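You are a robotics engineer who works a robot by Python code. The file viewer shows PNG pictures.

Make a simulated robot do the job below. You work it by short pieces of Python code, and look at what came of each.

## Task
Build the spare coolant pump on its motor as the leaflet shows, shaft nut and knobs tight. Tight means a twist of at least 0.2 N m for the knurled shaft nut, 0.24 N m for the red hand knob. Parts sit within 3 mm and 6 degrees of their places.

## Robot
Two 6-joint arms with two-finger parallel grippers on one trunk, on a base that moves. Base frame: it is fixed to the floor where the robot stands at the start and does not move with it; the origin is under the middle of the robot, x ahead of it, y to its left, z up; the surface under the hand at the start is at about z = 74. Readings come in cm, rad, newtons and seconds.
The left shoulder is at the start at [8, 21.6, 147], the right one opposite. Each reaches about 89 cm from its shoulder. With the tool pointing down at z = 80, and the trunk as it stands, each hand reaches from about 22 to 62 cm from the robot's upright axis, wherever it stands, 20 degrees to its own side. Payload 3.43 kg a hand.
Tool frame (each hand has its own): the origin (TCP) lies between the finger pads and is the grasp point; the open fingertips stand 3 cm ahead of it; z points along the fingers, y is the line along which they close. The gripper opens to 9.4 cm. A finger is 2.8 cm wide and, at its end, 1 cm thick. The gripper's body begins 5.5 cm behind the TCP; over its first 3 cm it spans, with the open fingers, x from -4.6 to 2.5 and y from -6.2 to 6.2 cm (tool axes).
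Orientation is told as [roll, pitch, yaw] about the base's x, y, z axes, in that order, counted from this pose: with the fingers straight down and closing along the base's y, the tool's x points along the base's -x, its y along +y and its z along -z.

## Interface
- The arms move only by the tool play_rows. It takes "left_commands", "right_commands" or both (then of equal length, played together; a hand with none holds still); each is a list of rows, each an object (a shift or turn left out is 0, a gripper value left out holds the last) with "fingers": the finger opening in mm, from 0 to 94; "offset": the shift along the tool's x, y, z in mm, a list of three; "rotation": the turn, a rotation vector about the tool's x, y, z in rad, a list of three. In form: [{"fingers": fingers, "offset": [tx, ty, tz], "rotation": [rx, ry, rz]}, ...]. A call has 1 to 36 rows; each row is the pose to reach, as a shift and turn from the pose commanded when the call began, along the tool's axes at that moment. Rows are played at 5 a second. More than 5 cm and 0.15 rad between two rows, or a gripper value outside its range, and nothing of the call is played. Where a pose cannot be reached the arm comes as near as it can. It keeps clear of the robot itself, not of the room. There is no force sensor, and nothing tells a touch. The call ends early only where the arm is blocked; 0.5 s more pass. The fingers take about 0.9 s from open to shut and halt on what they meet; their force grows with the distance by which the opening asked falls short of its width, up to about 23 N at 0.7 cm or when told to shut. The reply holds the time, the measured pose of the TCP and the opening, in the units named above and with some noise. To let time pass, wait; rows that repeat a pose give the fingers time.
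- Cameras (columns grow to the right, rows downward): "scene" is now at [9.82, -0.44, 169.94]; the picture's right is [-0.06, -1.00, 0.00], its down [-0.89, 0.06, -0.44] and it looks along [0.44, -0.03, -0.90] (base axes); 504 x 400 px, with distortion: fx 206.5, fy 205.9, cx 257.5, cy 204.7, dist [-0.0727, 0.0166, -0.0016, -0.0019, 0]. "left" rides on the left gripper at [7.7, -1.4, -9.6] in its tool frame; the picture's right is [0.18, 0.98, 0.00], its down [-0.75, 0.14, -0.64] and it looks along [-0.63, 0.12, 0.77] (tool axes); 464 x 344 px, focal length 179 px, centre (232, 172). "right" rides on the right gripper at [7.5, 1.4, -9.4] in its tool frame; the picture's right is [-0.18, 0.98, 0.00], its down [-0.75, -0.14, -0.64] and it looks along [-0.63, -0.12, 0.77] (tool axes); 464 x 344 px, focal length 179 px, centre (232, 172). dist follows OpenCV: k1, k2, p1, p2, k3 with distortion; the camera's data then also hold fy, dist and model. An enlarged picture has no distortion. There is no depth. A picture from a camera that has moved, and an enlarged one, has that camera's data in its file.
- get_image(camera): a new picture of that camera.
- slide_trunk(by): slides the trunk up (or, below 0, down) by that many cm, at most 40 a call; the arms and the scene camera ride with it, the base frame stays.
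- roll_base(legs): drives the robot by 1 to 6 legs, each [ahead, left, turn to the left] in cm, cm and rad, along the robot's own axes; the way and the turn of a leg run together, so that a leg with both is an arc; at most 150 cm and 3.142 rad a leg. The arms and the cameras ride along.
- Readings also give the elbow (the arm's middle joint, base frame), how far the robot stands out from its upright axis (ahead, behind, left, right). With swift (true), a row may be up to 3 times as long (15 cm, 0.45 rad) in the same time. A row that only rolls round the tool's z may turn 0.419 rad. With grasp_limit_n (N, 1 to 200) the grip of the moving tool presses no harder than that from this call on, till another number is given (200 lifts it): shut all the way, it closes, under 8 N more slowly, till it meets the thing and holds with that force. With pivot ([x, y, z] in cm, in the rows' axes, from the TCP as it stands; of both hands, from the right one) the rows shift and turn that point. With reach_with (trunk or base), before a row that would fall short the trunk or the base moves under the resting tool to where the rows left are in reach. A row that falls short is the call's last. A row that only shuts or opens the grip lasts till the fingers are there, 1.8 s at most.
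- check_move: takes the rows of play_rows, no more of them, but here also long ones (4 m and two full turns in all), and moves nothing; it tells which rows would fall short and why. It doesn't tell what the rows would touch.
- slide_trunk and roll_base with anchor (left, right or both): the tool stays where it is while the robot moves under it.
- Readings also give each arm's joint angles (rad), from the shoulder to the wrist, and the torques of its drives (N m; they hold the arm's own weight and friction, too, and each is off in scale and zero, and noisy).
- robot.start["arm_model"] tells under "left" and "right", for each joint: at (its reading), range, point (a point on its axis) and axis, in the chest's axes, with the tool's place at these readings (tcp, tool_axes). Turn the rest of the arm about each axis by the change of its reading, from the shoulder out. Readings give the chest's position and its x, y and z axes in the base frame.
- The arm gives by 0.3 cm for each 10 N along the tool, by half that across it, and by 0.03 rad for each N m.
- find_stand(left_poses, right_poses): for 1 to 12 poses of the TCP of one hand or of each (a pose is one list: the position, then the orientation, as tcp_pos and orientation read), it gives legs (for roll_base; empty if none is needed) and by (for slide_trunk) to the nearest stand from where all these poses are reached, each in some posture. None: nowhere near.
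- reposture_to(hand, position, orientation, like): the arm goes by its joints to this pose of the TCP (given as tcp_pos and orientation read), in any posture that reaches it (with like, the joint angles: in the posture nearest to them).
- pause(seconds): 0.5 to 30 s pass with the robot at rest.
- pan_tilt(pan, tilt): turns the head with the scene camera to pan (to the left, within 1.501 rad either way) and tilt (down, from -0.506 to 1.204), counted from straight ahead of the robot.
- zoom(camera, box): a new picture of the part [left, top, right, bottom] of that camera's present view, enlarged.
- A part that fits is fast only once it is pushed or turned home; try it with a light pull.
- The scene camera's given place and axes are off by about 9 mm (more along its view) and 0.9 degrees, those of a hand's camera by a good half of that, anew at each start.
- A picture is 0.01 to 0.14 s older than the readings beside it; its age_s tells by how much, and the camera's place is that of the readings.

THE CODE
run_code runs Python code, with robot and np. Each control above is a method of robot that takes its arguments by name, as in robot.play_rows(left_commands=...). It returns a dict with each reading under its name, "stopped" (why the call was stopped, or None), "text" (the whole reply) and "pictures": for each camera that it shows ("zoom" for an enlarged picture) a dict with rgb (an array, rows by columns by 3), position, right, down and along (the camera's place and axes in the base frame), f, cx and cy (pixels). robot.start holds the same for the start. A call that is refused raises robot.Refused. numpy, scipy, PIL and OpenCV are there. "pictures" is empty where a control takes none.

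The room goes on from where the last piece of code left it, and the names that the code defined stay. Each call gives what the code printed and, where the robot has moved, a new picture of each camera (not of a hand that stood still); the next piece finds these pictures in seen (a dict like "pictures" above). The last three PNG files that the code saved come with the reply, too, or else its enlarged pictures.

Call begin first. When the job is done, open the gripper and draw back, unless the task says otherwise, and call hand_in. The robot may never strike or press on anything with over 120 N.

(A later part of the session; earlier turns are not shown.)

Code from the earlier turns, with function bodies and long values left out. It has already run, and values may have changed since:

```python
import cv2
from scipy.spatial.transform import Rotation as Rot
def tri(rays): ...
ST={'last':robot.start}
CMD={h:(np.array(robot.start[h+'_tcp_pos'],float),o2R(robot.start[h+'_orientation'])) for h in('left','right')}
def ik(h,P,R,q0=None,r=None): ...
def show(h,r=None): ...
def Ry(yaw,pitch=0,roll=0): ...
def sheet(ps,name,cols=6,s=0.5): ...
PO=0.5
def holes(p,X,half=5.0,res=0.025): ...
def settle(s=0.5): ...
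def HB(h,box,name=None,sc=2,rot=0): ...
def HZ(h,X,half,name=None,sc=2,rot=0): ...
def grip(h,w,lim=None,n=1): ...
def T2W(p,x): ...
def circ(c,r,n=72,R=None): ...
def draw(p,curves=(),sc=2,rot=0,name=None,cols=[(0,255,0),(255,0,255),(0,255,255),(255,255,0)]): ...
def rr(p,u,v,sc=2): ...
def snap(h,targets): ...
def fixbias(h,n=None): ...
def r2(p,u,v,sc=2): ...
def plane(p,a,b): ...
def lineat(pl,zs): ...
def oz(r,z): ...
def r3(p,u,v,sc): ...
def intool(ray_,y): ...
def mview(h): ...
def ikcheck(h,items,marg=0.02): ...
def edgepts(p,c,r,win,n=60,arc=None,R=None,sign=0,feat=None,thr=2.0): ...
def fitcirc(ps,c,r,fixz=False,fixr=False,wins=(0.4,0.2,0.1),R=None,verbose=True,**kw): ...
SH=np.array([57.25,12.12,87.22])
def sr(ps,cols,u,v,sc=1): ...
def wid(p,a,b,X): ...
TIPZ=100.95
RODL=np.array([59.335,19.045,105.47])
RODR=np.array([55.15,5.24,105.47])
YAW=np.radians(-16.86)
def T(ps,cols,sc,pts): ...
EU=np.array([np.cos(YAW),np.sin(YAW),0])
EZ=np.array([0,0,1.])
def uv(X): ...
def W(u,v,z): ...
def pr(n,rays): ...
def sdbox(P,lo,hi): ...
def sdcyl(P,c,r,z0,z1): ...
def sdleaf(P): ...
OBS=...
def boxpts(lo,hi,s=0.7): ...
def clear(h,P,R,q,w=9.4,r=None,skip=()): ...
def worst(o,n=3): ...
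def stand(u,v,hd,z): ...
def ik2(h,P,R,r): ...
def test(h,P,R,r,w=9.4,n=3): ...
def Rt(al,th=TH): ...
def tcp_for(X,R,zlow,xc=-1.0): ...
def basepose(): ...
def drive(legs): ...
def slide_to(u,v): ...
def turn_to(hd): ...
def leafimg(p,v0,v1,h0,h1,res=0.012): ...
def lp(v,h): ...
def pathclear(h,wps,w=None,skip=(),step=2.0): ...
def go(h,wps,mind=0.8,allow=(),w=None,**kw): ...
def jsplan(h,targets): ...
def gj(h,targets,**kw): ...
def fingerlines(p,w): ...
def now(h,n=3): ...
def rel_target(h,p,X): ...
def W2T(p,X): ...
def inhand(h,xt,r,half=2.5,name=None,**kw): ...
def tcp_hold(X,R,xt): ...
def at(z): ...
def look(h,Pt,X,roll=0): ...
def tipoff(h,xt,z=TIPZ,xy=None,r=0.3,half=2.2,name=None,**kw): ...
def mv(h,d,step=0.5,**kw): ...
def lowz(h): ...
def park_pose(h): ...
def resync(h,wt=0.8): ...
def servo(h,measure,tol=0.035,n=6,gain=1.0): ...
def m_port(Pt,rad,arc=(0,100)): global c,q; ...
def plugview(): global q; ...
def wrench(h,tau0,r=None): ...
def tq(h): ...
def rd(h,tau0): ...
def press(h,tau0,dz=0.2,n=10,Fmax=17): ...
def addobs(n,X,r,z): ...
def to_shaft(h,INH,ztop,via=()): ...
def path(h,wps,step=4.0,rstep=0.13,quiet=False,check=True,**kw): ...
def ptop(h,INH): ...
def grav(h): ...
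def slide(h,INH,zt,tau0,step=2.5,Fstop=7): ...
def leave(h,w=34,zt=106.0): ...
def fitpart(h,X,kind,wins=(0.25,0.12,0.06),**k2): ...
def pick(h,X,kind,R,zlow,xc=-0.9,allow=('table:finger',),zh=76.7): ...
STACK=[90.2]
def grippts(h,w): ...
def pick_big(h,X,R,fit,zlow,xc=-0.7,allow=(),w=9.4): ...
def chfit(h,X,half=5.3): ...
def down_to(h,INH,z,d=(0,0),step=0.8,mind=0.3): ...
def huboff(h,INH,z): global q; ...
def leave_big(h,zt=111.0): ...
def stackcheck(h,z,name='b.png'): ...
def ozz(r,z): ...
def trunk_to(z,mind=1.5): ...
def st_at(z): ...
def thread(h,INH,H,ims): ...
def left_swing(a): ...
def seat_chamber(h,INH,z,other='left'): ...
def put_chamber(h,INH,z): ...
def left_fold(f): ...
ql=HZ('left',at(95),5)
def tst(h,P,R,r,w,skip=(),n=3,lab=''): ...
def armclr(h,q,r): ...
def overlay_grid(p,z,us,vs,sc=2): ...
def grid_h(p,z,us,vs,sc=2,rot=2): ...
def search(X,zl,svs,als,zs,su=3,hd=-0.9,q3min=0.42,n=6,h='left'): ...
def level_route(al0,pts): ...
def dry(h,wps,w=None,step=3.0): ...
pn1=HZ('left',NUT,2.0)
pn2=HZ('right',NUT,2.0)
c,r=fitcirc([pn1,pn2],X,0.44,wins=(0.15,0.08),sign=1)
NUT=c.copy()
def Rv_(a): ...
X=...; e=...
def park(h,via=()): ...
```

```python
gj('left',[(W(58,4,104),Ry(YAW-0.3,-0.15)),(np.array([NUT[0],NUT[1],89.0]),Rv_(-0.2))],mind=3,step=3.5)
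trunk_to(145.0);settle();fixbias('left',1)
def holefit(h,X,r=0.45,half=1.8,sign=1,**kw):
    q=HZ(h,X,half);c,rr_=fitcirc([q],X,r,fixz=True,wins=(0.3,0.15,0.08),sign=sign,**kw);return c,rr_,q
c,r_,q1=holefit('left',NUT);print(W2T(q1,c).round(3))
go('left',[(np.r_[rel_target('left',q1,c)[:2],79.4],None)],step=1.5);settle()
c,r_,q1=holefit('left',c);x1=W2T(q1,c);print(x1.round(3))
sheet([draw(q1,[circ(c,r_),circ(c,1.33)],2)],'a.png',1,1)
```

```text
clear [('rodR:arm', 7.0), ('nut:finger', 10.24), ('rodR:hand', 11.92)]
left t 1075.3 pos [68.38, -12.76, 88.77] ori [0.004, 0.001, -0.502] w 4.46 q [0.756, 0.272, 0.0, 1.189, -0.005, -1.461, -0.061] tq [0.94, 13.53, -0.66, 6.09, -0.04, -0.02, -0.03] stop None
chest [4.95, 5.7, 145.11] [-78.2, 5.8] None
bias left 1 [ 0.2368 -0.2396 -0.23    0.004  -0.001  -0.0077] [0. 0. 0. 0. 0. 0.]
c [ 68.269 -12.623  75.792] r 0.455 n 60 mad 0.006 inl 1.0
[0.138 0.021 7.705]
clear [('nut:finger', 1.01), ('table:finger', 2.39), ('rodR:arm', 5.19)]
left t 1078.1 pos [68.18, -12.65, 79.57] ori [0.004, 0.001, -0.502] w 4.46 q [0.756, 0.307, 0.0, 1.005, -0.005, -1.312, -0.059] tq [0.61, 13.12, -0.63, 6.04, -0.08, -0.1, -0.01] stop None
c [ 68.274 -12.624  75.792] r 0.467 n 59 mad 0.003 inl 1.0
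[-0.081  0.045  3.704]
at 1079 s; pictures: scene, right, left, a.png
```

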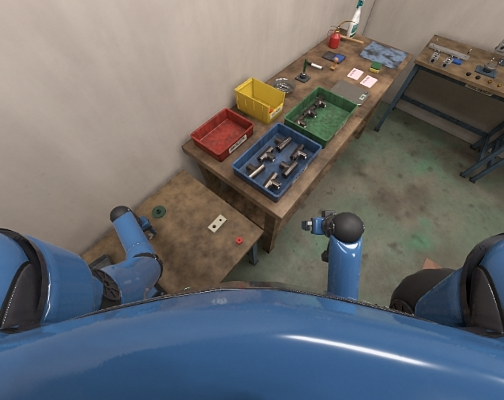

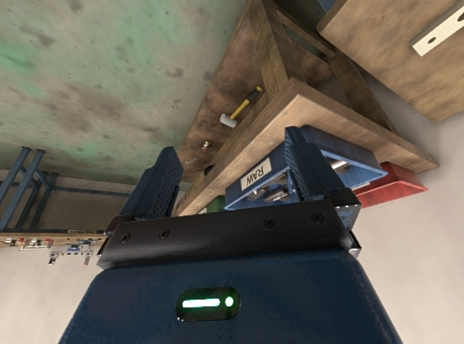

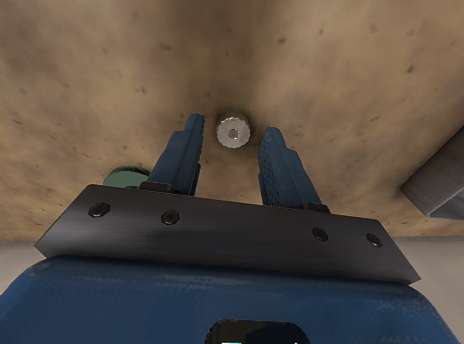

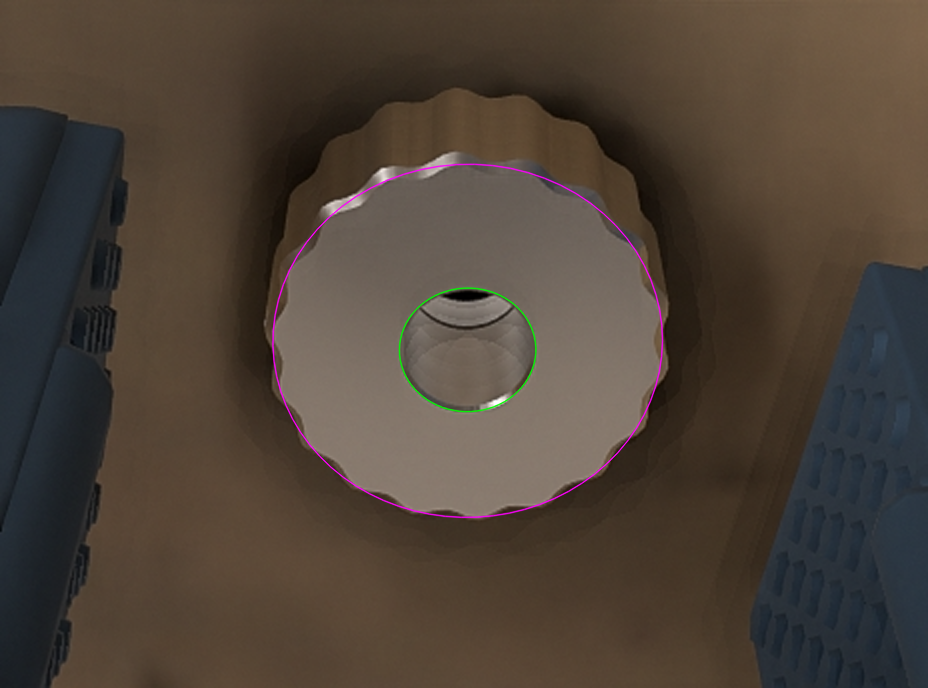

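```python
def q7(h): return ST['last'][h+'_joint angles'][6]
def roll(h,ang,d=(0,0,0),rate=0.4,check=False,**kw):
    """turn about the tool's z by ang (positive = clockwise from above with the tool down), shifting by d (world)"""
    P0,R0=CMD[h];n=max(1,int(np.ceil(abs(ang)/rate-1e-9)));d=np.array(d,float)
    assert abs(q7(h)-ang)<2.99,(q7(h),ang)
    if np.linalg.norm(d)>0 and rate>0.15: kw['swift']=True
    wps=[(P0+d*k/n,R0@Rot.from_rotvec([0,0,ang*k/n]).as_matrix()) for k in range(1,n+1)]
    return path(h,wps,step=5,rstep=0.42,quiet=True,check=check,**kw)
def rolltest(h,X,fit,angs):
    L=[];ps=[]
    for a in angs:
        roll(h,q7(h)-a);settle();c,r_,q=fit(h,X);x=W2T(q,c);L.append((q7(h),x,CMD[h][1].copy()));ps.append(q);print('   q7',q7(h),x.round(3))
    # x = a + R^T d
    A=np.vstack([np.hstack([np.eye(2),l[2].T[:2,:2]]) for l in L]);b=np.concatenate([l[1][:2] for l in L])
    s=np.linalg.lstsq(A,b,rcond=None)[0];print('apparent axis (tool)',s[:2].round(3),'offset (world)',s[2:].round(3),'res',(A@s-b).round(3))
    return s[:2],s[2:],ps
print(now('left',6))
for a in(1.5,-1.5,2.8,-2.8):
    print(a,worst(clear('left',CMD['left'][0],CMD['left'][1]@Rot.from_rotvec([0,0,a]).as_matrix(),np.array(ST['last']['left_joint angles']),4.5),3))
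NUT=c.copy()
ax,dw,ps=rolltest('left',NUT,holefit,[-1.57,1.57,0.0])
c,r_=fitcirc(ps,NUT,0.46,wins=(0.15,0.08),sign=1)
sheet([draw(p,[circ(c,r_)],1) for p in ps],'a.png',3,1)
```

```text
[('nut:finger', 1.01), ('table:finger', 2.39), ('rodR:arm', 5.23), ('green:finger', 6.93), ('nut:hand', 9.15), ('plate:hand', 9.32)]
1.5 [('nut:finger', 0.91), ('table:finger', 2.39), ('rodR:arm', 5.23)]
-1.5 [('nut:finger', 0.9), ('table:finger', 2.39), ('rodR:arm', 5.23)]
2.8 [('nut:finger', 0.97), ('table:finger', 2.39), ('rodR:arm', 5.23)]
-2.8 [('nut:finger', 1.0), ('table:finger', 2.39), ('rodR:arm', 5.23)]
c [ 68.265 -12.608  75.792] r 0.463 n 60 mad 0.001 inl 1.0
   q7 -1.567 [0.095 0.087 3.678]
c [ 68.252 -12.653  75.792] r 0.436 n 56 mad 0.002 inl 0.96
   q7 1.566 [ 0.049 -0.05   3.701]
c [ 68.217 -12.6    75.792] r 0.466 n 60 mad 0.003 inl 1.0
   q7 -0.002 [0.065 0.022 3.699]
apparent axis (tool) [0.087 0.014] offset (world) [ 0.056 -0.006] res [ 0.01  -0.02   0.02   0.01  -0.031  0.01 ]
c [ 68.25  -12.623  75.742] r 0.455 n 174 mad 0.014 inl 0.98
at 1085 s; pictures: scene, left, a.png
```

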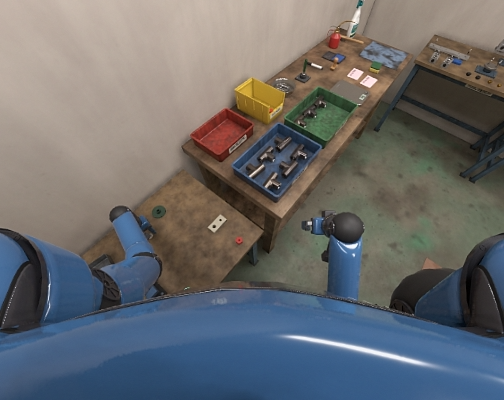

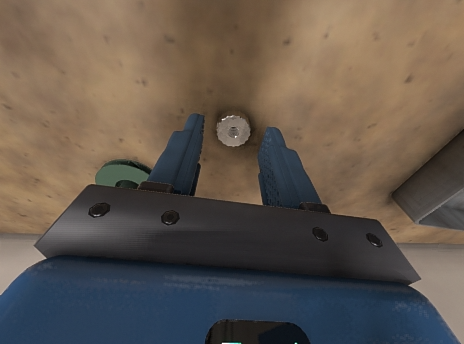

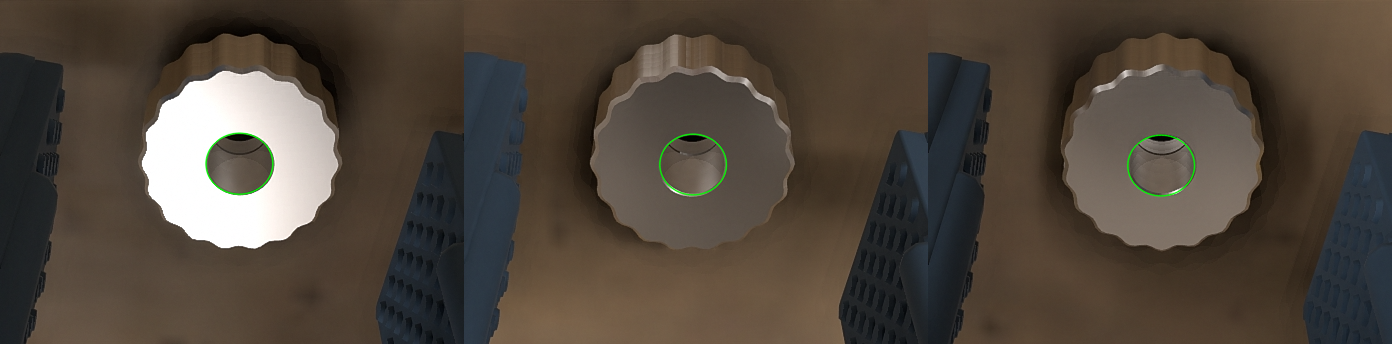

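```python
AX={'left':np.array([0.087,0.014])}
def centre_on(h,X,fit,tol=0.04,n=5,gain=0.7):
    for i in range(n):
        c,r_,q=fit(h,X);x=W2T(q,c);e=x[:2]-AX[h];print('   off',e.round(3),'depth',x[2].round(2))
        if np.abs(e).max()<tol: break
        if i<n-1: mv(h,gain*(CMD[h][1][:,:2]@e))
    return c,x,q
go('left',[(CMD['left'][0]+[dw[0],dw[1],74.65-lowz('left')],None)],step=0.5,mind=0.3,allow=('nut:finger',));settle()
c,x,q=centre_on('left',NUT,holefit);i0=draw(q,[circ(c,0.455)],1.2);print('low',lowz('left'))
t0=tq('left');w=grip('left',0,lim=20);settle();print(wrench('left',t0))
mv('left',[0,0,3],0.6)
c,r_,q=holefit('left',CMD['left'][0]+CMD['left'][1]@x);
c,r_=fitcirc([q],T2W(q,x),0.455,fixz=True,wins=(0.15,0.08),sign=0);x2=W2T(q,c);print(x.round(3),x2.round(3))
sheet([i0,draw(q,[circ(c,r_)],1.2)],'a.png',2,1)
```

```text
clear [('table:finger', 0.57), ('nut:finger', 0.8), ('rodR:arm', 5.11)]
left t 1086.0 pos [68.31, -12.53, 77.63] ori [0.0, 0.002, -0.439] w 4.46 q [0.761, 0.344, 0.0, 0.888, 0.0, -1.234, -0.005] tq [0.63, 13.79, -0.75, 5.9, -0.08, -0.02, -0.01] stop None
c [ 68.224 -12.631  75.792] r 0.465 n 59 mad 0.005 inl 0.92
   off [-0.038 -0.111] depth 1.87
c [ 68.197 -12.669  75.792] r 0.462 n 55 mad 0.008 inl 0.91
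   off [-0.002  0.022] depth 1.89
low 74.64887287819901
left width 2.74 None
[0.  0.1 0.6]
c [ 68.248 -12.691  78.694] r 0.466 n 60 mad 0.004 inl 0.97
c [ 68.214 -12.685  78.752] r 0.461 n 60 mad 0.005 inl 1.0
[0.085 0.036 1.888] [ 0.054 -0.021  1.888]
at 1091 s; pictures: scene, left, a.png
```

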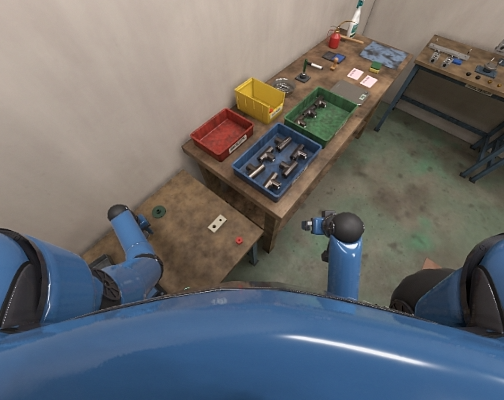

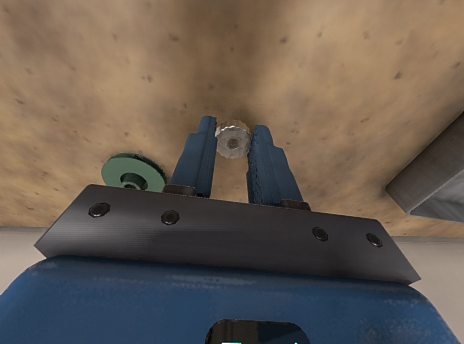

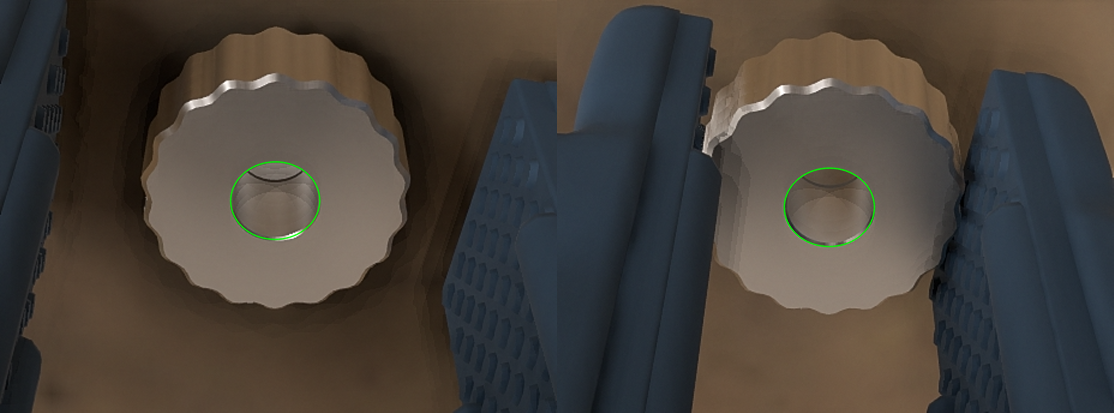

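```python
NIN=x2.copy();OBS.pop('nut')
mv('left',[0,0,3],1.5);trunk_to(150.37)
park('left',[(W(58,4,104),Ry(YAW-0.3,-0.15))])
fixbias('left',1)
slide_to(-3.5,34);turn_to(0.0)
for h in CMD: resync(h);print(now(h))
Pv=W(38,10,103);RvS=look('right',Pv,at(101));test('right',Pv,RvS,ST['last'])
Pv=W(41,7,102);RvS=look('right',Pv,at(101));test('right',Pv,RvS,ST['last'])
```

```text
chest [4.89, 5.64, 150.43] [-83.6, 0.4] None
clear [('rodR:arm', 7.62), ('rodR:hand', 11.92), ('plate:finger', 12.73)]
bias left 1 [-0.0244 -0.077   0.2    -0.0003  0.0009  0.0086] [0. 0. 0. 0. 0. 0.]
left meas-cmd [ 0.17 -0.26 -0.1 ] [-0.0043 -0.0027 -0.0056]
right meas-cmd [ 0.08 -0.54  0.01] [-0.0004 -0.0017 -0.0004]
base [ 6.71  33.43  -1.195] [-3.27 33.94  0.  ] -0.901 None
left meas-cmd [ 0.07 -0.1  -0.2 ] [ 0.0013 -0.0056 -0.0058]
right meas-cmd [ 0.08 -0.44  0.11] [ 0.0013 -0.0004 -0.0014]
base [ 6.86  33.54  -0.286] [-3.16 34.09  0.  ] 0.008 None
[('leaflet:finger', 14.11), ('leaflet:hand', 21.43), ('rodL:finger', 24.2)]
[('rodR:finger', 17.11), ('stack:finger', 17.87), ('shaft:finger', 20.69)]
   [ 38.  10. 103.] [ 0.53  -0.201  0.     1.987  0.793 -1.647 -1.343] 0.0 [('rodR:finger', 13.19), ('stack:finger', 15.67), ('plate:finger', 15.71)]
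   [ 41.   7. 102.] [ 0.581 -0.017  0.     1.752  0.856 -1.772 -1.53 ] 0.0 [('rodR:finger', 13.6), ('plate:finger', 15.59), ('stack:finger', 16.5)]
at 1103 s; pictures: scene, right, left
```

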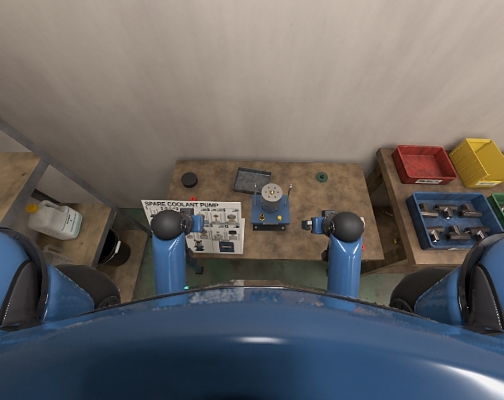

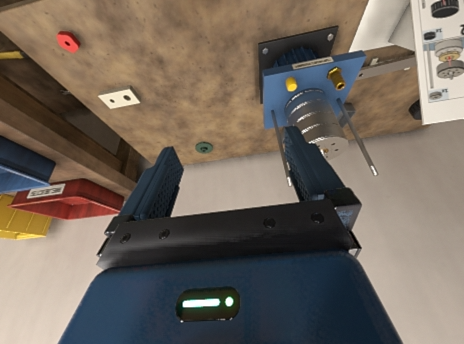

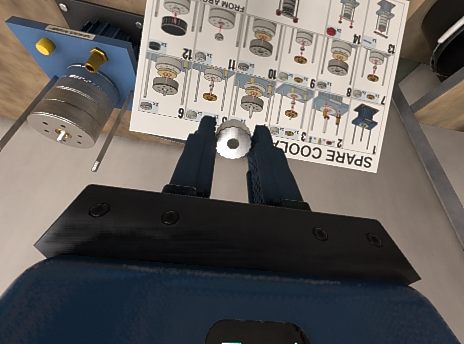

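```python
mv('left',[0,0,-2.0],2.0)
a=HB('left',[150,0,240,67]);b=HB('left',[315,0,415,60])
sheet([draw(a,[],1.6,2),draw(b,[],1.6,2)],'a.png',2,1)
go('left',[(CMD['left'][0]-2*EU,Ry(YAW,-0.1))],mind=2,quiet=True);settle()
HB('left',[120,0,440,170],'b.png',2.4,2)
```

```text
clear [('leaflet:finger', 13.72), ('leaflet:hand', 19.19), ('rodL:finger', 24.63)]
Traceback (most recent call last):
  File "code154", line 4, in <module>
    go('left',[(CMD['left'][0]-2*EU,Ry(YAW,-0.1))],mind=2,quiet=True);settle()
    ~~^^^^^^^^^^^^^^^^^^^^^^^^^^^^^^^^^^^^^^^^^^^^^^^^^^^^^^^^^^^^^^^
  File "code41", line 15, in go
    return path(h,wps,**kw)
  File "code85", line 6, in path
    if not ok: raise RuntimeError('unreachable %s'%(info,))
               ^^^^^^^^^^^^^^^^^^^^^^^^^^^^^^^^^^^^^^^^^^^^
RuntimeError: unreachable (2, array([ 44.6,  44.3, 109. ]), array([-1.100e-02, -2.810e-01,  0.000e+00,  2.418e+00, -1.000e-03,
       -2.007e+00,  4.000e-03]), 1.26)
at 1104 s; pictures: scene, left, a.png
```

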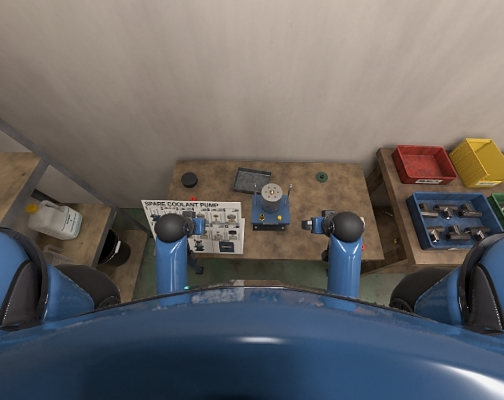

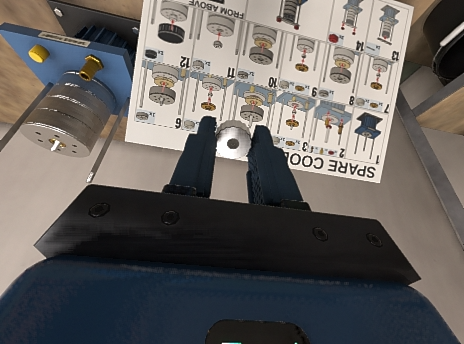

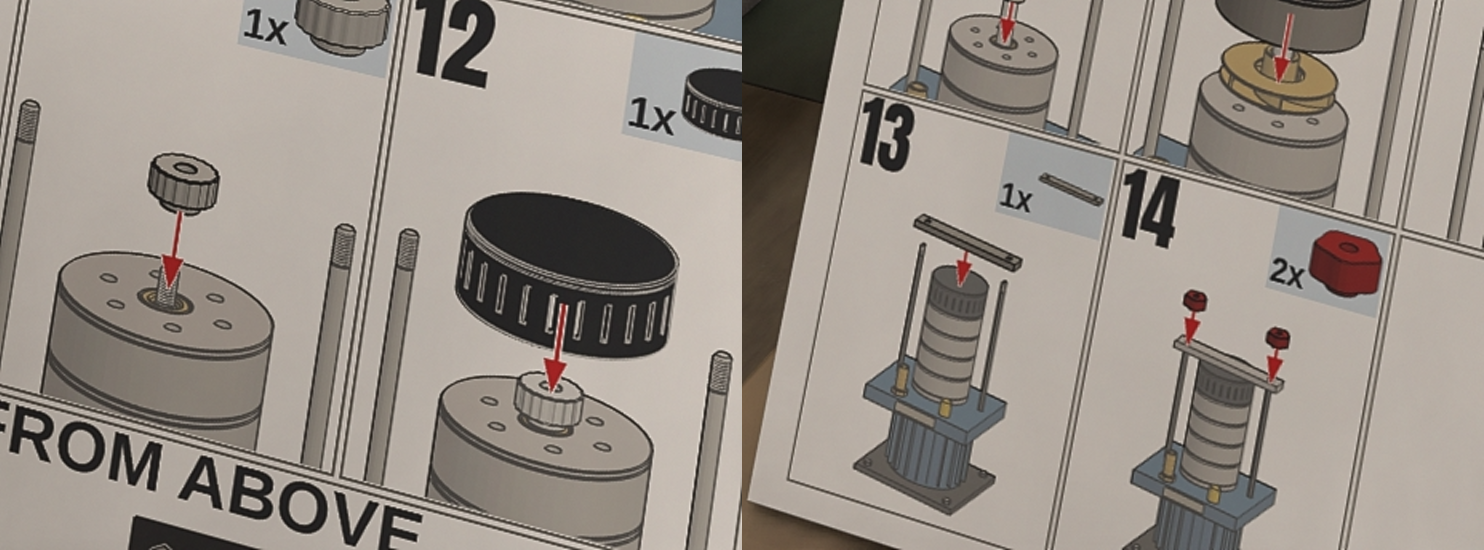

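```python
gj('right',[(Pv,RvS)],mind=3,quiet=True)
gj('left',[(W(41,38,112),Ry(YAW-0.3,-0.25)),(W(44,28.2,109),Ry(YAW,-0.1))],mind=2.5,quiet=True)
go('left',[(at(106.0),Rv_(0))],step=2,mind=1.5);settle();fixbias('left',2)
qr=HZ('right',at(101.8),2.6);ql=HZ('left',at(101.5),2.4)
sheet([draw(qr,[circ(at(TIPZ),0.3),circ(T2W(ql,NIN),1.4)],1.5,2),draw(ql,[circ(at(TIPZ),0.3),circ(T2W(ql,NIN),0.46)],1.5)],'a.png',2,1)
```

```text
clear [('rodR:finger', 12.84), ('stack:finger', 14.66), ('plate:finger', 15.27)]
clear [('rodL:finger', 5.83), ('rodR:finger', 6.99), ('stack:finger', 7.06)]
Traceback (most recent call last):
  File "code155", line 2, in <module>
    gj('left',[(W(41,38,112),Ry(YAW-0.3,-0.25)),(W(44,28.2,109),Ry(YAW,-0.1))],mind=2.5,quiet=True)
    ~~^^^^^^^^^^^^^^^^^^^^^^^^^^^^^^^^^^^^^^^^^^^^^^^^^^^^^^^^^^^^^^^^^^^^^^^^^^^^^^^^^^^^^^^^^^^^^
  File "code43", line 19, in gj
    wps,q=jsplan(h,targets);kw.setdefault('step',4.6);kw.setdefault('rstep',0.145);return go(h,wps,**kw)
                                                                                          ~~^^^^^^^^^^^^
  File "code41", line 15, in go
    return path(h,wps,**kw)
  File "code85", line 6, in path
    if not ok: raise RuntimeError('unreachable %s'%(info,))
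               ^^^^^^^^^^^^^^^^^^^^^^^^^^^^^^^^^^^^^^^^^^^^
RuntimeError: unreachable (6, array([ 50.3,  24.5, 112. ]), array([-0.473,  0.124,  0.   ,  2.121, -0.045, -1.998,  0.143]), 0.0)
at 1108 s; pictures: scene, right
```

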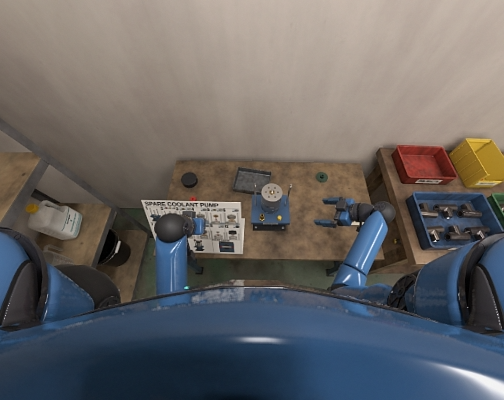

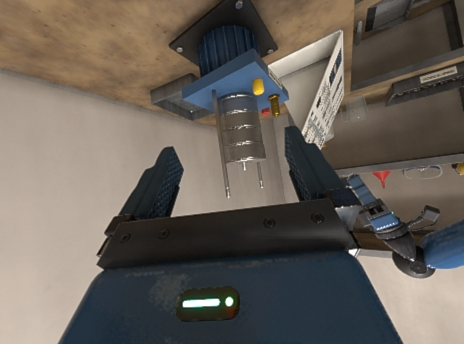

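```python
gj('left',[(W(41,38,111),Ry(YAW-0.4,-0.35)),(W(44,28.2,108.5),Ry(YAW-0.3,-0.15))],mind=2.5,quiet=True)
go('left',[(at(106.0),Rv_(0))],step=2,mind=1.5);settle();fixbias('left',2)
qr=HZ('right',at(101.8),2.6);ql=HZ('left',at(101.5),2.4)
sheet([draw(qr,[circ(at(TIPZ),0.3),circ(T2W(ql,NIN),1.4)],1.5,2),draw(ql,[circ(at(TIPZ),0.3),circ(T2W(ql,NIN),0.46)],1.5)],'a.png',2,1)
```

```text
clear [('rodL:finger', 5.33), ('stack:finger', 6.56), ('shaft:finger', 6.69)]
clear [('shaft:finger', 2.22), ('stack:finger', 3.8), ('rodR:finger', 3.96)]
left t 1112.5 pos [57.33, 11.96, 106.07] ori [-0.005, 0.0, -0.301] w 2.74 q [-0.536, 0.557, 0.0, 1.286, 0.003, -1.841, 0.525] tq [0.01, 18.84, -0.64, 6.23, -0.14, 0.07, -0.04] stop None
bias left 2 [ 0.0412 -0.2432  0.15   -0.0036  0.0016 -0.0065] [0.049 0.063 0.08  0.001 0.    0.   ]
at 1113 s; pictures: scene, left, a.png
```

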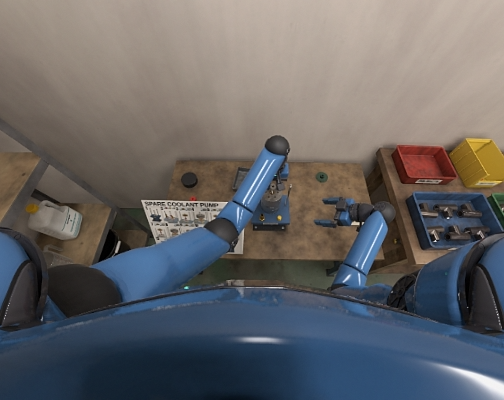

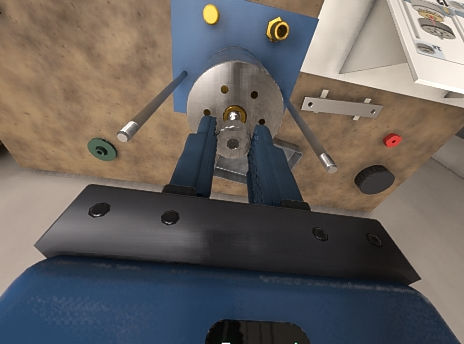

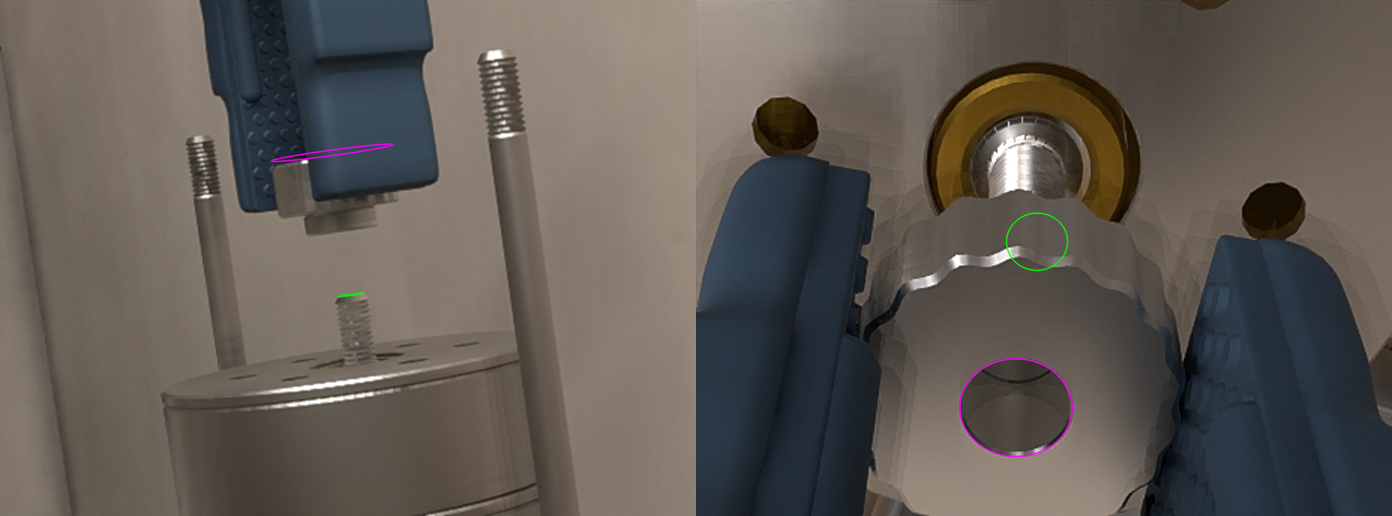

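```python
def sideimg(p,X,hw=2.5,z0=-2.5,z1=2.5,res=0.01,grid=True):
    X=np.array(X,float);d=X-p['position'];d[2]=0;d/=np.linalg.norm(d);e=np.array([d[1],-d[0],0])   # e = to the right in the upright view
    s=np.arange(-hw,hw,res);z=np.arange(z1,z0,-res)
    P=X+s[None,:,None]*e+z[:,None,None]*EZ-p['position']
    zz=P@p['along'];u=p['cx']+p['f']*(P@p['right'])/zz;v=p['cy']+p['f']*(P@p['down'])/zz
    im=cv2.remap(p['rgb'],(u-PO).astype(np.float32),(v-PO).astype(np.float32),cv2.INTER_CUBIC)
    if grid:
        for k in np.arange(np.ceil((X[2]+z0)*2)/2,X[2]+z1,0.5):
            y=int(round((X[2]+z1-k)/res));cv2.line(im,(0,y),(25,y),(0,255,0),1);cv2.putText(im,'%.1f'%k,(27,y+4),0,0.38,(0,255,0),1)
        x=int(round(hw/res))
        for y in range(0,im.shape[0],14): cv2.line(im,(x,y),(x,y+3),(0,255,0),1)
    return im,e
def side(h,X,half=2.6,**kw):
    p=HZ(h,X,half);return sideimg(p,X,**kw)[0]
CHOFF=np.array([-0.096,0.077,0])
def rimfit(h,X):
    q=HZ(h,at(99.2),5.0)
    c,r=fitcirc([q],at(99.2)+CHOFF,4.45,fixz=True,fixr=True,wins=(0.3,0.15,0.08),sign=0,arc=(0,100),verbose=False)
    H=holes(q,c);print('  rim',c.round(3),'holes',len(H),[round(float(np.linalg.norm(x[:2]-c[:2])),2) for x in H])
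    return c-CHOFF,r,q
ax,dw,ps=rolltest('left',at(99.2),rimfit,[-1.0,0.6,2.2])
ims=[draw(p,[circ(at(99.2)+CHOFF,4.45)],1) for p in ps]+[side('right',at(101.7))];sheet(ims,'a.png',2,1)
```

```text
rim [57.195 12.053 99.2  ] holes 2 [2.6, 2.62]
   q7 -0.997 [0.028 0.076 6.911]
  rim [57.156 12.104 99.2  ] holes 2 [2.54, 2.66]
   q7 0.6 [-0.062  0.108  6.959]
  rim [57.295 12.034 99.2  ] holes 3 [2.65, 2.53, 2.53]
   q7 2.201 [-0.076 -0.21   6.948]
apparent axis (tool) [-0.    -0.035] offset (world) [0.131 0.054] res [ 0.058  0.002 -0.054 -0.06  -0.004  0.057]
at 1119 s; pictures: scene, left, a.png
```

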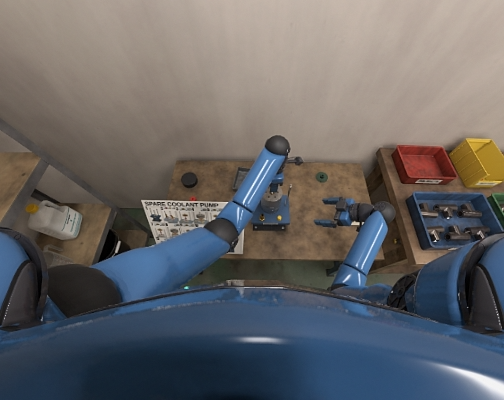

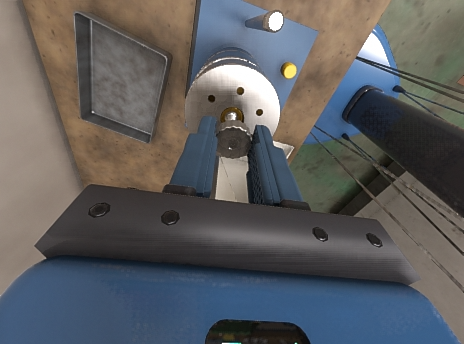

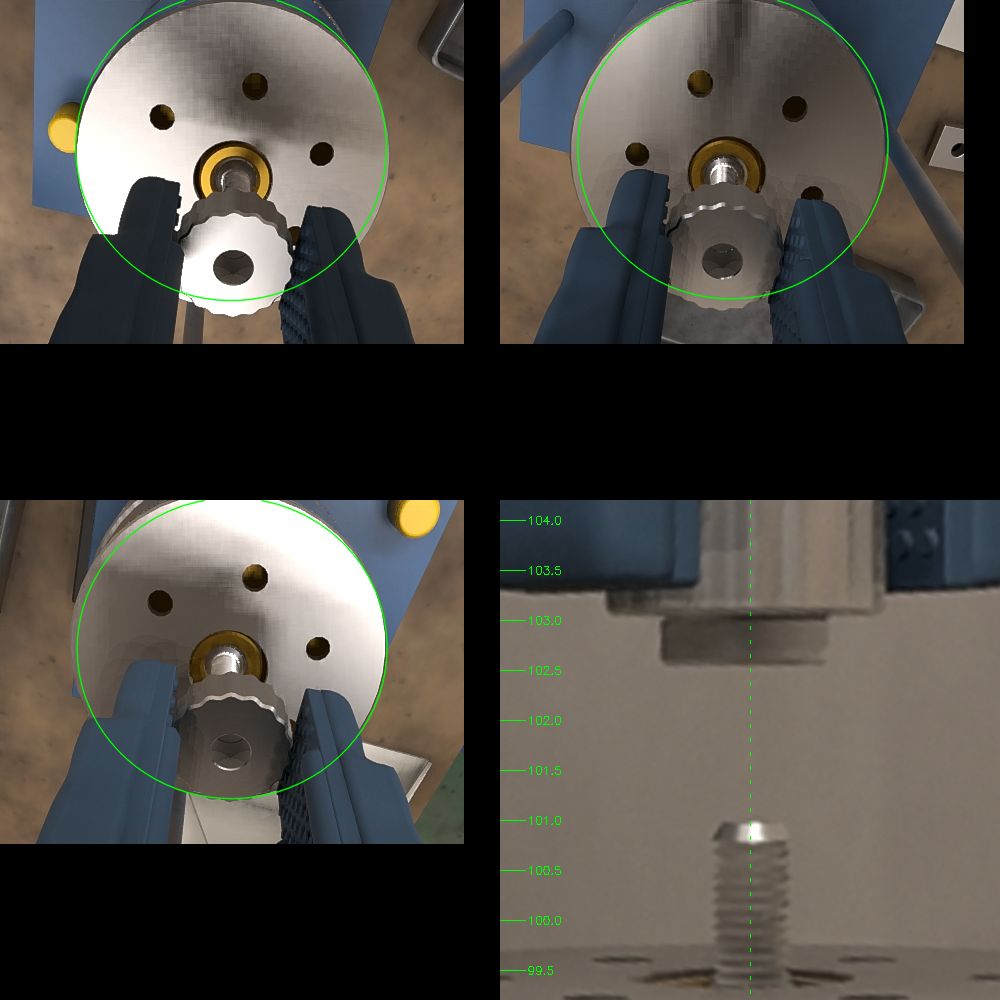

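```python
roll('left',q7('left')-2.9)
mv('left',[0.11,0.045,-1.3],0.4)
c,r,q=rimfit('left',None);x=W2T(q,c);e=CMD['left'][1][:,:2]@(x[:2]-ax);print('world offset',e.round(3))
ims=[side('right',at(101.2),hw=2.0,z0=-2.1,z1=2.3)]
tau0=tq('left')
for i in range(8):
    mv('left',[0,0,-0.15],0.08);rd('left',tau0)
    if wrench('left',tau0)[2]<-2.5: break
ims.append(side('right',at(101.2),hw=2.0,z0=-2.1,z1=2.3));sheet(ims,'a.png',2,1.3)
```

```text
rim [57.266 12.098 99.2  ] holes 0 []
world offset [ 0.053 -0.052  0.   ]
cmd z 104.7 [57.14, 12.14, 104.79] [ 0.   0.  -0.4]
cmd z 104.55 [57.19, 12.1, 104.52] [ 0.  -0.1 -0.2]
cmd z 104.4 [57.33, 12.08, 104.27] [0.1 0.2 0.2]
cmd z 104.25 [57.33, 12.06, 104.27] [ 0.3 -0.2  0.1]
cmd z 104.1 [57.21, 12.19, 104.11] [ 0.1  0.1 -0.2]
cmd z 103.95 [57.24, 12.14, 103.98] [-0.   0.1 -0.3]
cmd z 103.8 [57.27, 12.09, 103.74] [-0.8 -0.2 -0.2]
cmd z 103.65 [57.15, 12.11, 103.72] [ 0.1  0.1 -0. ]
at 1131 s; pictures: scene, left, a.png
```

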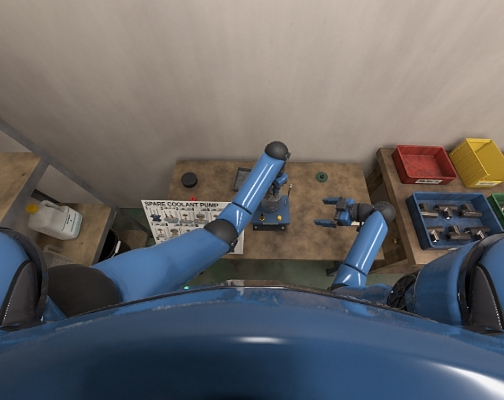

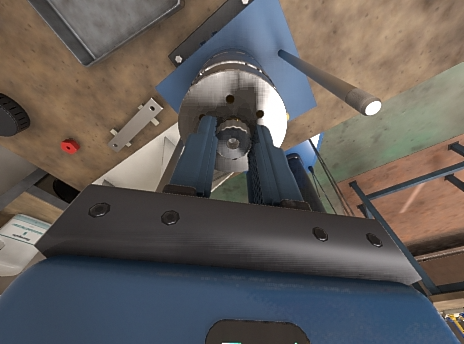

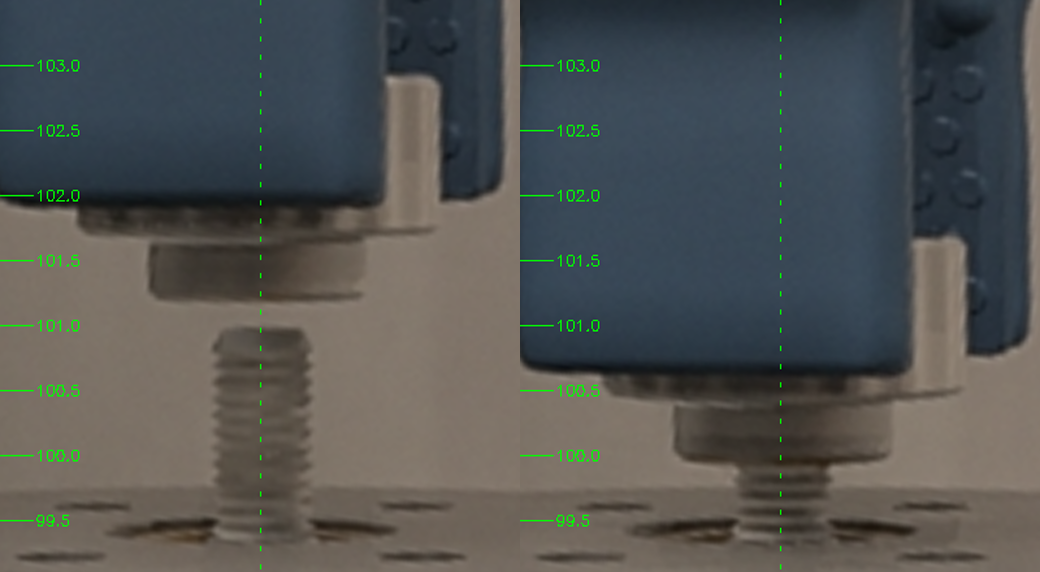

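```python
for i in range(8):
    mv('left',[0,0,-0.1],0.05);rd('left',tau0)
    if wrench('left',tau0)[2]<-2.5: break
SK=dict(hw=2.0,z0=-1.8,z1=2.3)
ims=[side('right',at(100.4),**SK)];sheet(ims,'a.png',2,1.3);show('left')
```

```text
cmd z 103.55 [57.13, 12.14, 103.66] [-1.7 -0.4 -0.3]
cmd z 103.45 [57.26, 12.06, 103.55] [-2.4  0.2 -0.7]
cmd z 103.35 [57.23, 12.07, 103.48] [-0.7 -0.9 -3.4]
left t 1133.7 pos [57.23, 12.07, 103.48] ori [-0.001, 0.005, 2.071] w 2.73 q [-0.536, 0.548, 0.0, 1.22, 0.0, -1.763, 2.896] tq [-0.01, 16.57, -0.59, 5.71, 0.2, 0.06, 0.0] stop None
at 1134 s; pictures: scene, a.png
```

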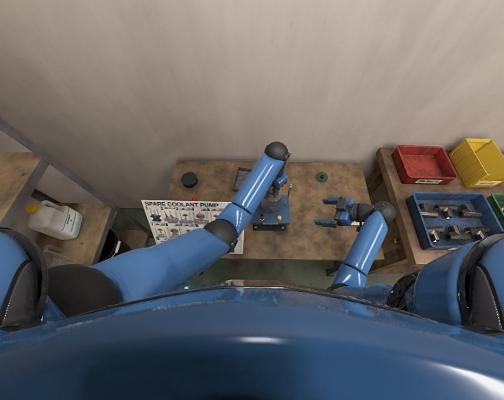

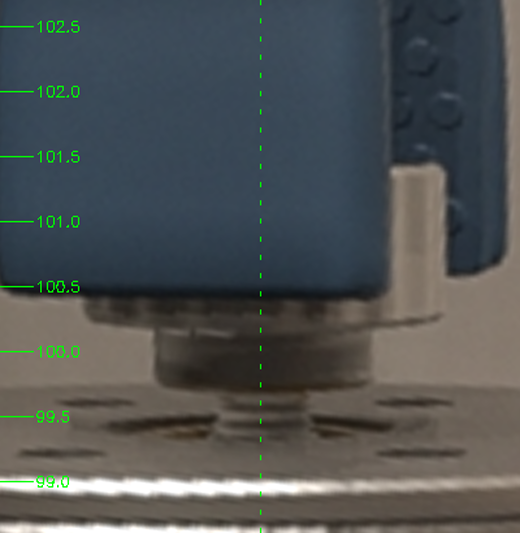

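```python
def t7(h,n=3):
    L=[tq(h)[6]]
    for i in range(n-1): settle();L.append(tq(h)[6])
    return float(np.mean(L))
def stroke(h,tau0,piece=1.17,end=-2.93,tmax=0.3,rate=0.3):
    while q7(h)-end>0.05:
        a=min(piece,q7(h)-end);roll(h,a,rate=rate);t=tq(h)[6]
        print('   q7',q7(h),'t7',t,'z',ST['last'][h+'_tcp_pos'][2],'w',ST['last'][h+'_gripper_width'],wrench(h,tau0))
        if abs(t-T70[h])>tmax: return True
    return False
T70={'left':0.0,'right':-0.14}
stroke('left',tau0);settle()
ims.append(side('right',at(100.4),**SK));sheet(ims,'a.png',2,1.3)
```

```text
q7 1.726 t7 0.05 z 103.46 w 2.73 [-2.5  0.1 -2.1]
   q7 0.555 t7 -0.06 z 103.43 w 2.73 [-2.5  0.6 -2.3]
   q7 -0.613 t7 -0.04 z 103.37 w 2.73 [-3.1  1.1 -1. ]
   q7 -1.784 t7 -0.01 z 103.34 w 2.73 [-2.3  0.6  0.5]
   q7 -2.929 t7 -0.03 z 103.32 w 2.73 [-2.2  0.5  0.8]
at 1140 s; pictures: scene, left, a.png
```

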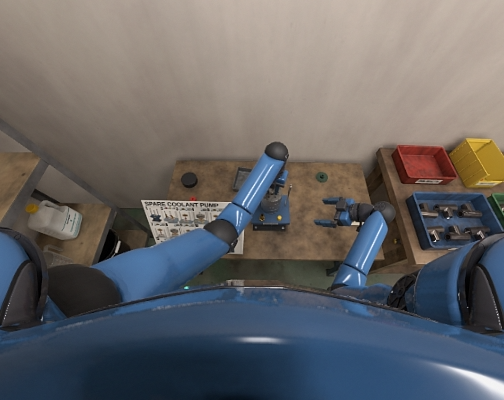

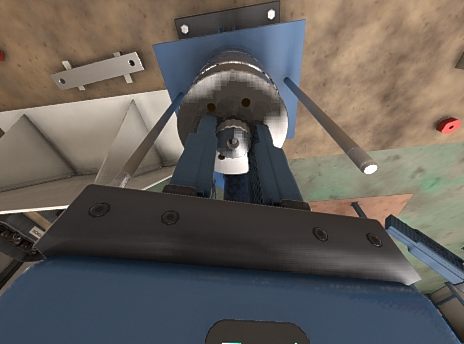

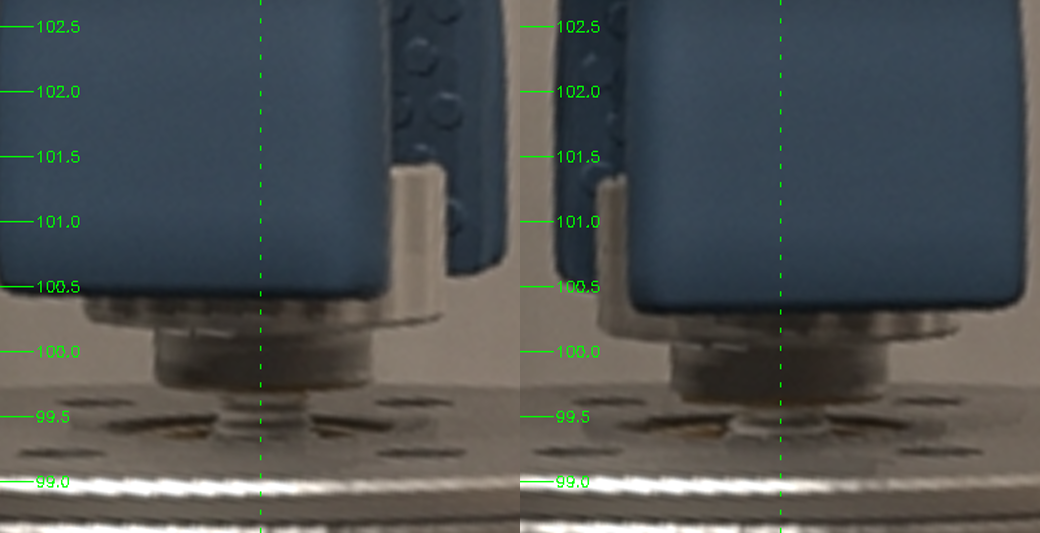

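```python
def regrip(h,dz=-0.115,dxy=(0,0),w=40,lim=20,to=2.93):
    grip(h,w)
    roll(h,q7(h)-to,rate=0.41)
    mv(h,[dxy[0],dxy[1],dz],0.1);t0=tq(h)
    grip(h,0,lim=lim);settle();print('  closed',wrench(h,t0),'t7',tq(h)[6]);return t0
for k in range(2):
    tau0=regrip('left',dxy=(0.04,0) if k==0 else (0,0))
    hit=stroke('left',tau0,tmax=0.15)
    settle();ims.append(side('right',at(100.4),**SK))
    if hit: break
sheet(ims[-2:],'a.png',2,1.3)
```

```text
left width 4.04 None
left width 2.65 None
  closed [ 0.2 -0.6 -1. ] t7 -0.01
   q7 1.756 t7 0.07 z 103.19 w 2.58 [0.9 1.7 1.9]
   q7 0.59 t7 -0.02 z 103.01 w 2.58 [ 0.7 -0.2  2.1]
   q7 -0.581 t7 -0.03 z 102.99 w 2.58 [ 0.6 -2.5  1.6]
   q7 -1.754 t7 -0.06 z 103.1 w 2.58 [-2.2 -1.7  3.7]
   q7 -2.923 t7 0.07 z 103.11 w 2.58 [-1.7 -0.1  4. ]
left width 3.99 None
left width 2.77 None
  closed [ 0.3 -0.8  1.7] t7 -0.02
   q7 1.761 t7 -0.03 z 103.07 w 2.77 [ 1.  -0.7  2. ]
   q7 0.588 t7 0.05 z 103.05 w 2.77 [ 1.2 -0.8  2. ]
   q7 -0.583 t7 0.03 z 103.08 w 2.77 [-0.3  0.   2.8]
   q7 -1.752 t7 0.05 z 103.06 w 2.77 [-1.5  0.2  1.8]
   q7 -2.925 t7 0.03 z 103.04 w 2.77 [ 0.7 -0.4  1.8]
at 1170 s; pictures: scene, left, a.png
```

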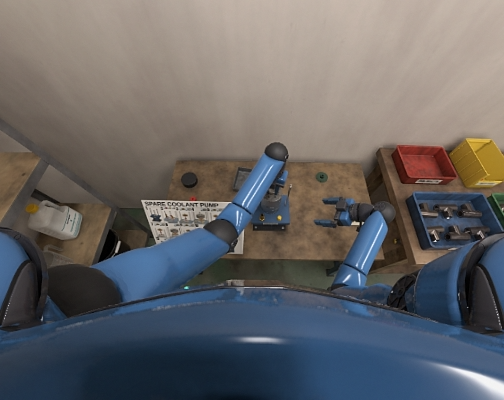

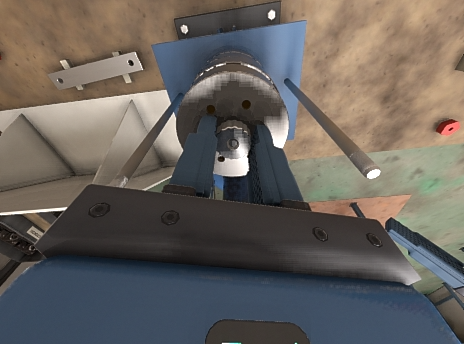

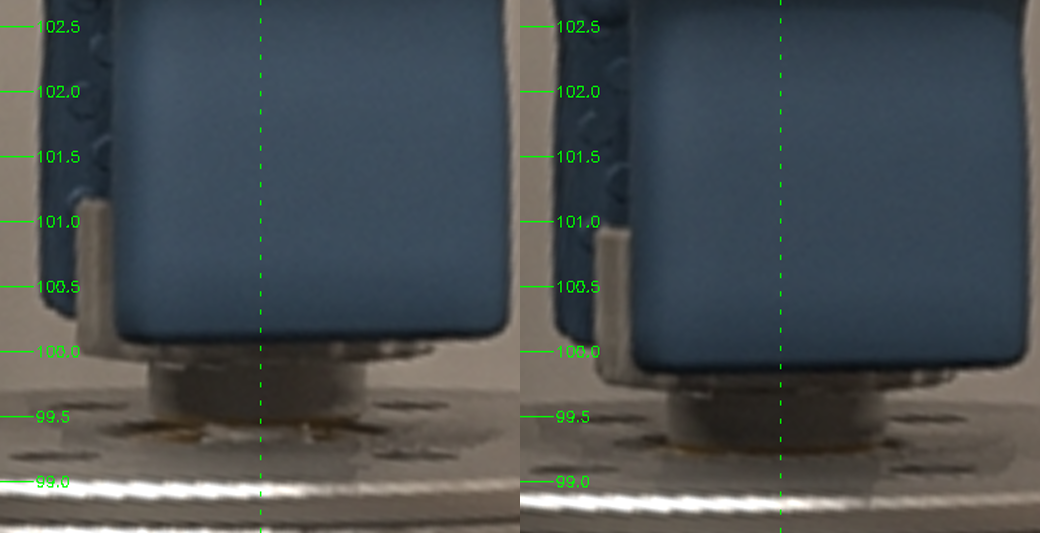

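```python
def topview(h,X,half=2.0):
    q=HZ(h,X,half);return q
tau0=regrip('left',dz=-0.08,lim=200)
print('zero',t7('left',5))
qa_=topview('left',at(100.9))
hit=stroke('left',tau0,piece=0.25,tmax=0.17,rate=0.13)
print(hit,t7('left',4))
qb_=topview('left',at(100.9))
sheet([draw(qa_,[],1.2),draw(qb_,[],1.2),side('right',at(100.4),**SK)],'a.png',3,1)
```

```text
left width 3.97 None
left width 2.55 None
  closed [1.5 0.5 0.2] t7 0.0
zero 0.008
   q7 2.684 t7 -0.04 z 103.04 w 2.55 [ 0.8 -0.2 -0.4]
   q7 2.433 t7 -0.04 z 103.03 w 2.55 [ 0.6 -0.2  1.8]
   q7 2.183 t7 -0.03 z 103.03 w 2.55 [1.  1.6 0.3]
   q7 1.934 t7 -0.04 z 103.02 w 2.55 [1.5 2.2 1.7]
   q7 1.679 t7 -0.06 z 103.0 w 2.55 [2.9 1.5 1.4]
   q7 1.431 t7 -0.05 z 102.99 w 2.55 [ 2.8 -0.5  1.8]
   q7 1.182 t7 -0.05 z 102.99 w 2.55 [ 3.1 -0.7  1.3]
   q7 0.934 t7 -0.06 z 102.98 w 2.55 [ 3.1 -0.6  1.6]
   q7 0.684 t7 -0.05 z 102.98 w 2.55 [ 2.9 -0.5  1.6]
   q7 0.433 t7 -0.05 z 102.91 w 2.55 [ 3.1 -0.4  1.5]
   q7 0.183 t7 -0.06 z 102.91 w 2.55 [ 3.  -0.5  1.3]
   q7 -0.07 t7 -0.05 z 102.9 w 2.55 [ 0.9 -1.8  1.4]
   q7 -0.318 t7 -0.06 z 102.9 w 2.55 [-0.1 -3.   1.8]
   q7 -0.567 t7 -0.06 z 102.9 w 2.55 [ 0.9 -1.   1.9]
   q7 -0.815 t7 -0.05 z 102.89 w 2.55 [ 0.3 -2.6  2. ]
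   q7 -1.07 t7 -0.05 z 102.91 w 2.55 [ 0.  -2.9  1.8]
   q7 -1.314 t7 -0.06 z 102.9 w 2.55 [-0.  -3.1  1.7]
   q7 -1.567 t7 -0.05 z 102.9 w 2.55 [-2.2 -1.7  2.4]
   q7 -1.815 t7 -0.07 z 102.89 w 2.55 [ 0.3 -2.5  1.8]
   q7 -2.063 t7 -0.07 z 102.89 w 2.55 [ 0.8 -1.1  1.7]
   q7 -2.314 t7 -0.07 z 102.88 w 2.55 [ 0.3 -3.   1.9]
   q7 -2.567 t7 -0.07 z 102.86 w 2.55 [ 0.2 -2.7  3.6]
   q7 -2.813 t7 -0.07 z 102.85 w 2.55 [-1.4 -2.2  3.8]
   q7 -2.929 t7 -0.08 z 102.85 w 2.55 [-1.4 -0.4  4.1]
False -0.004999999999999999
at 1198 s; pictures: scene, a.png
```

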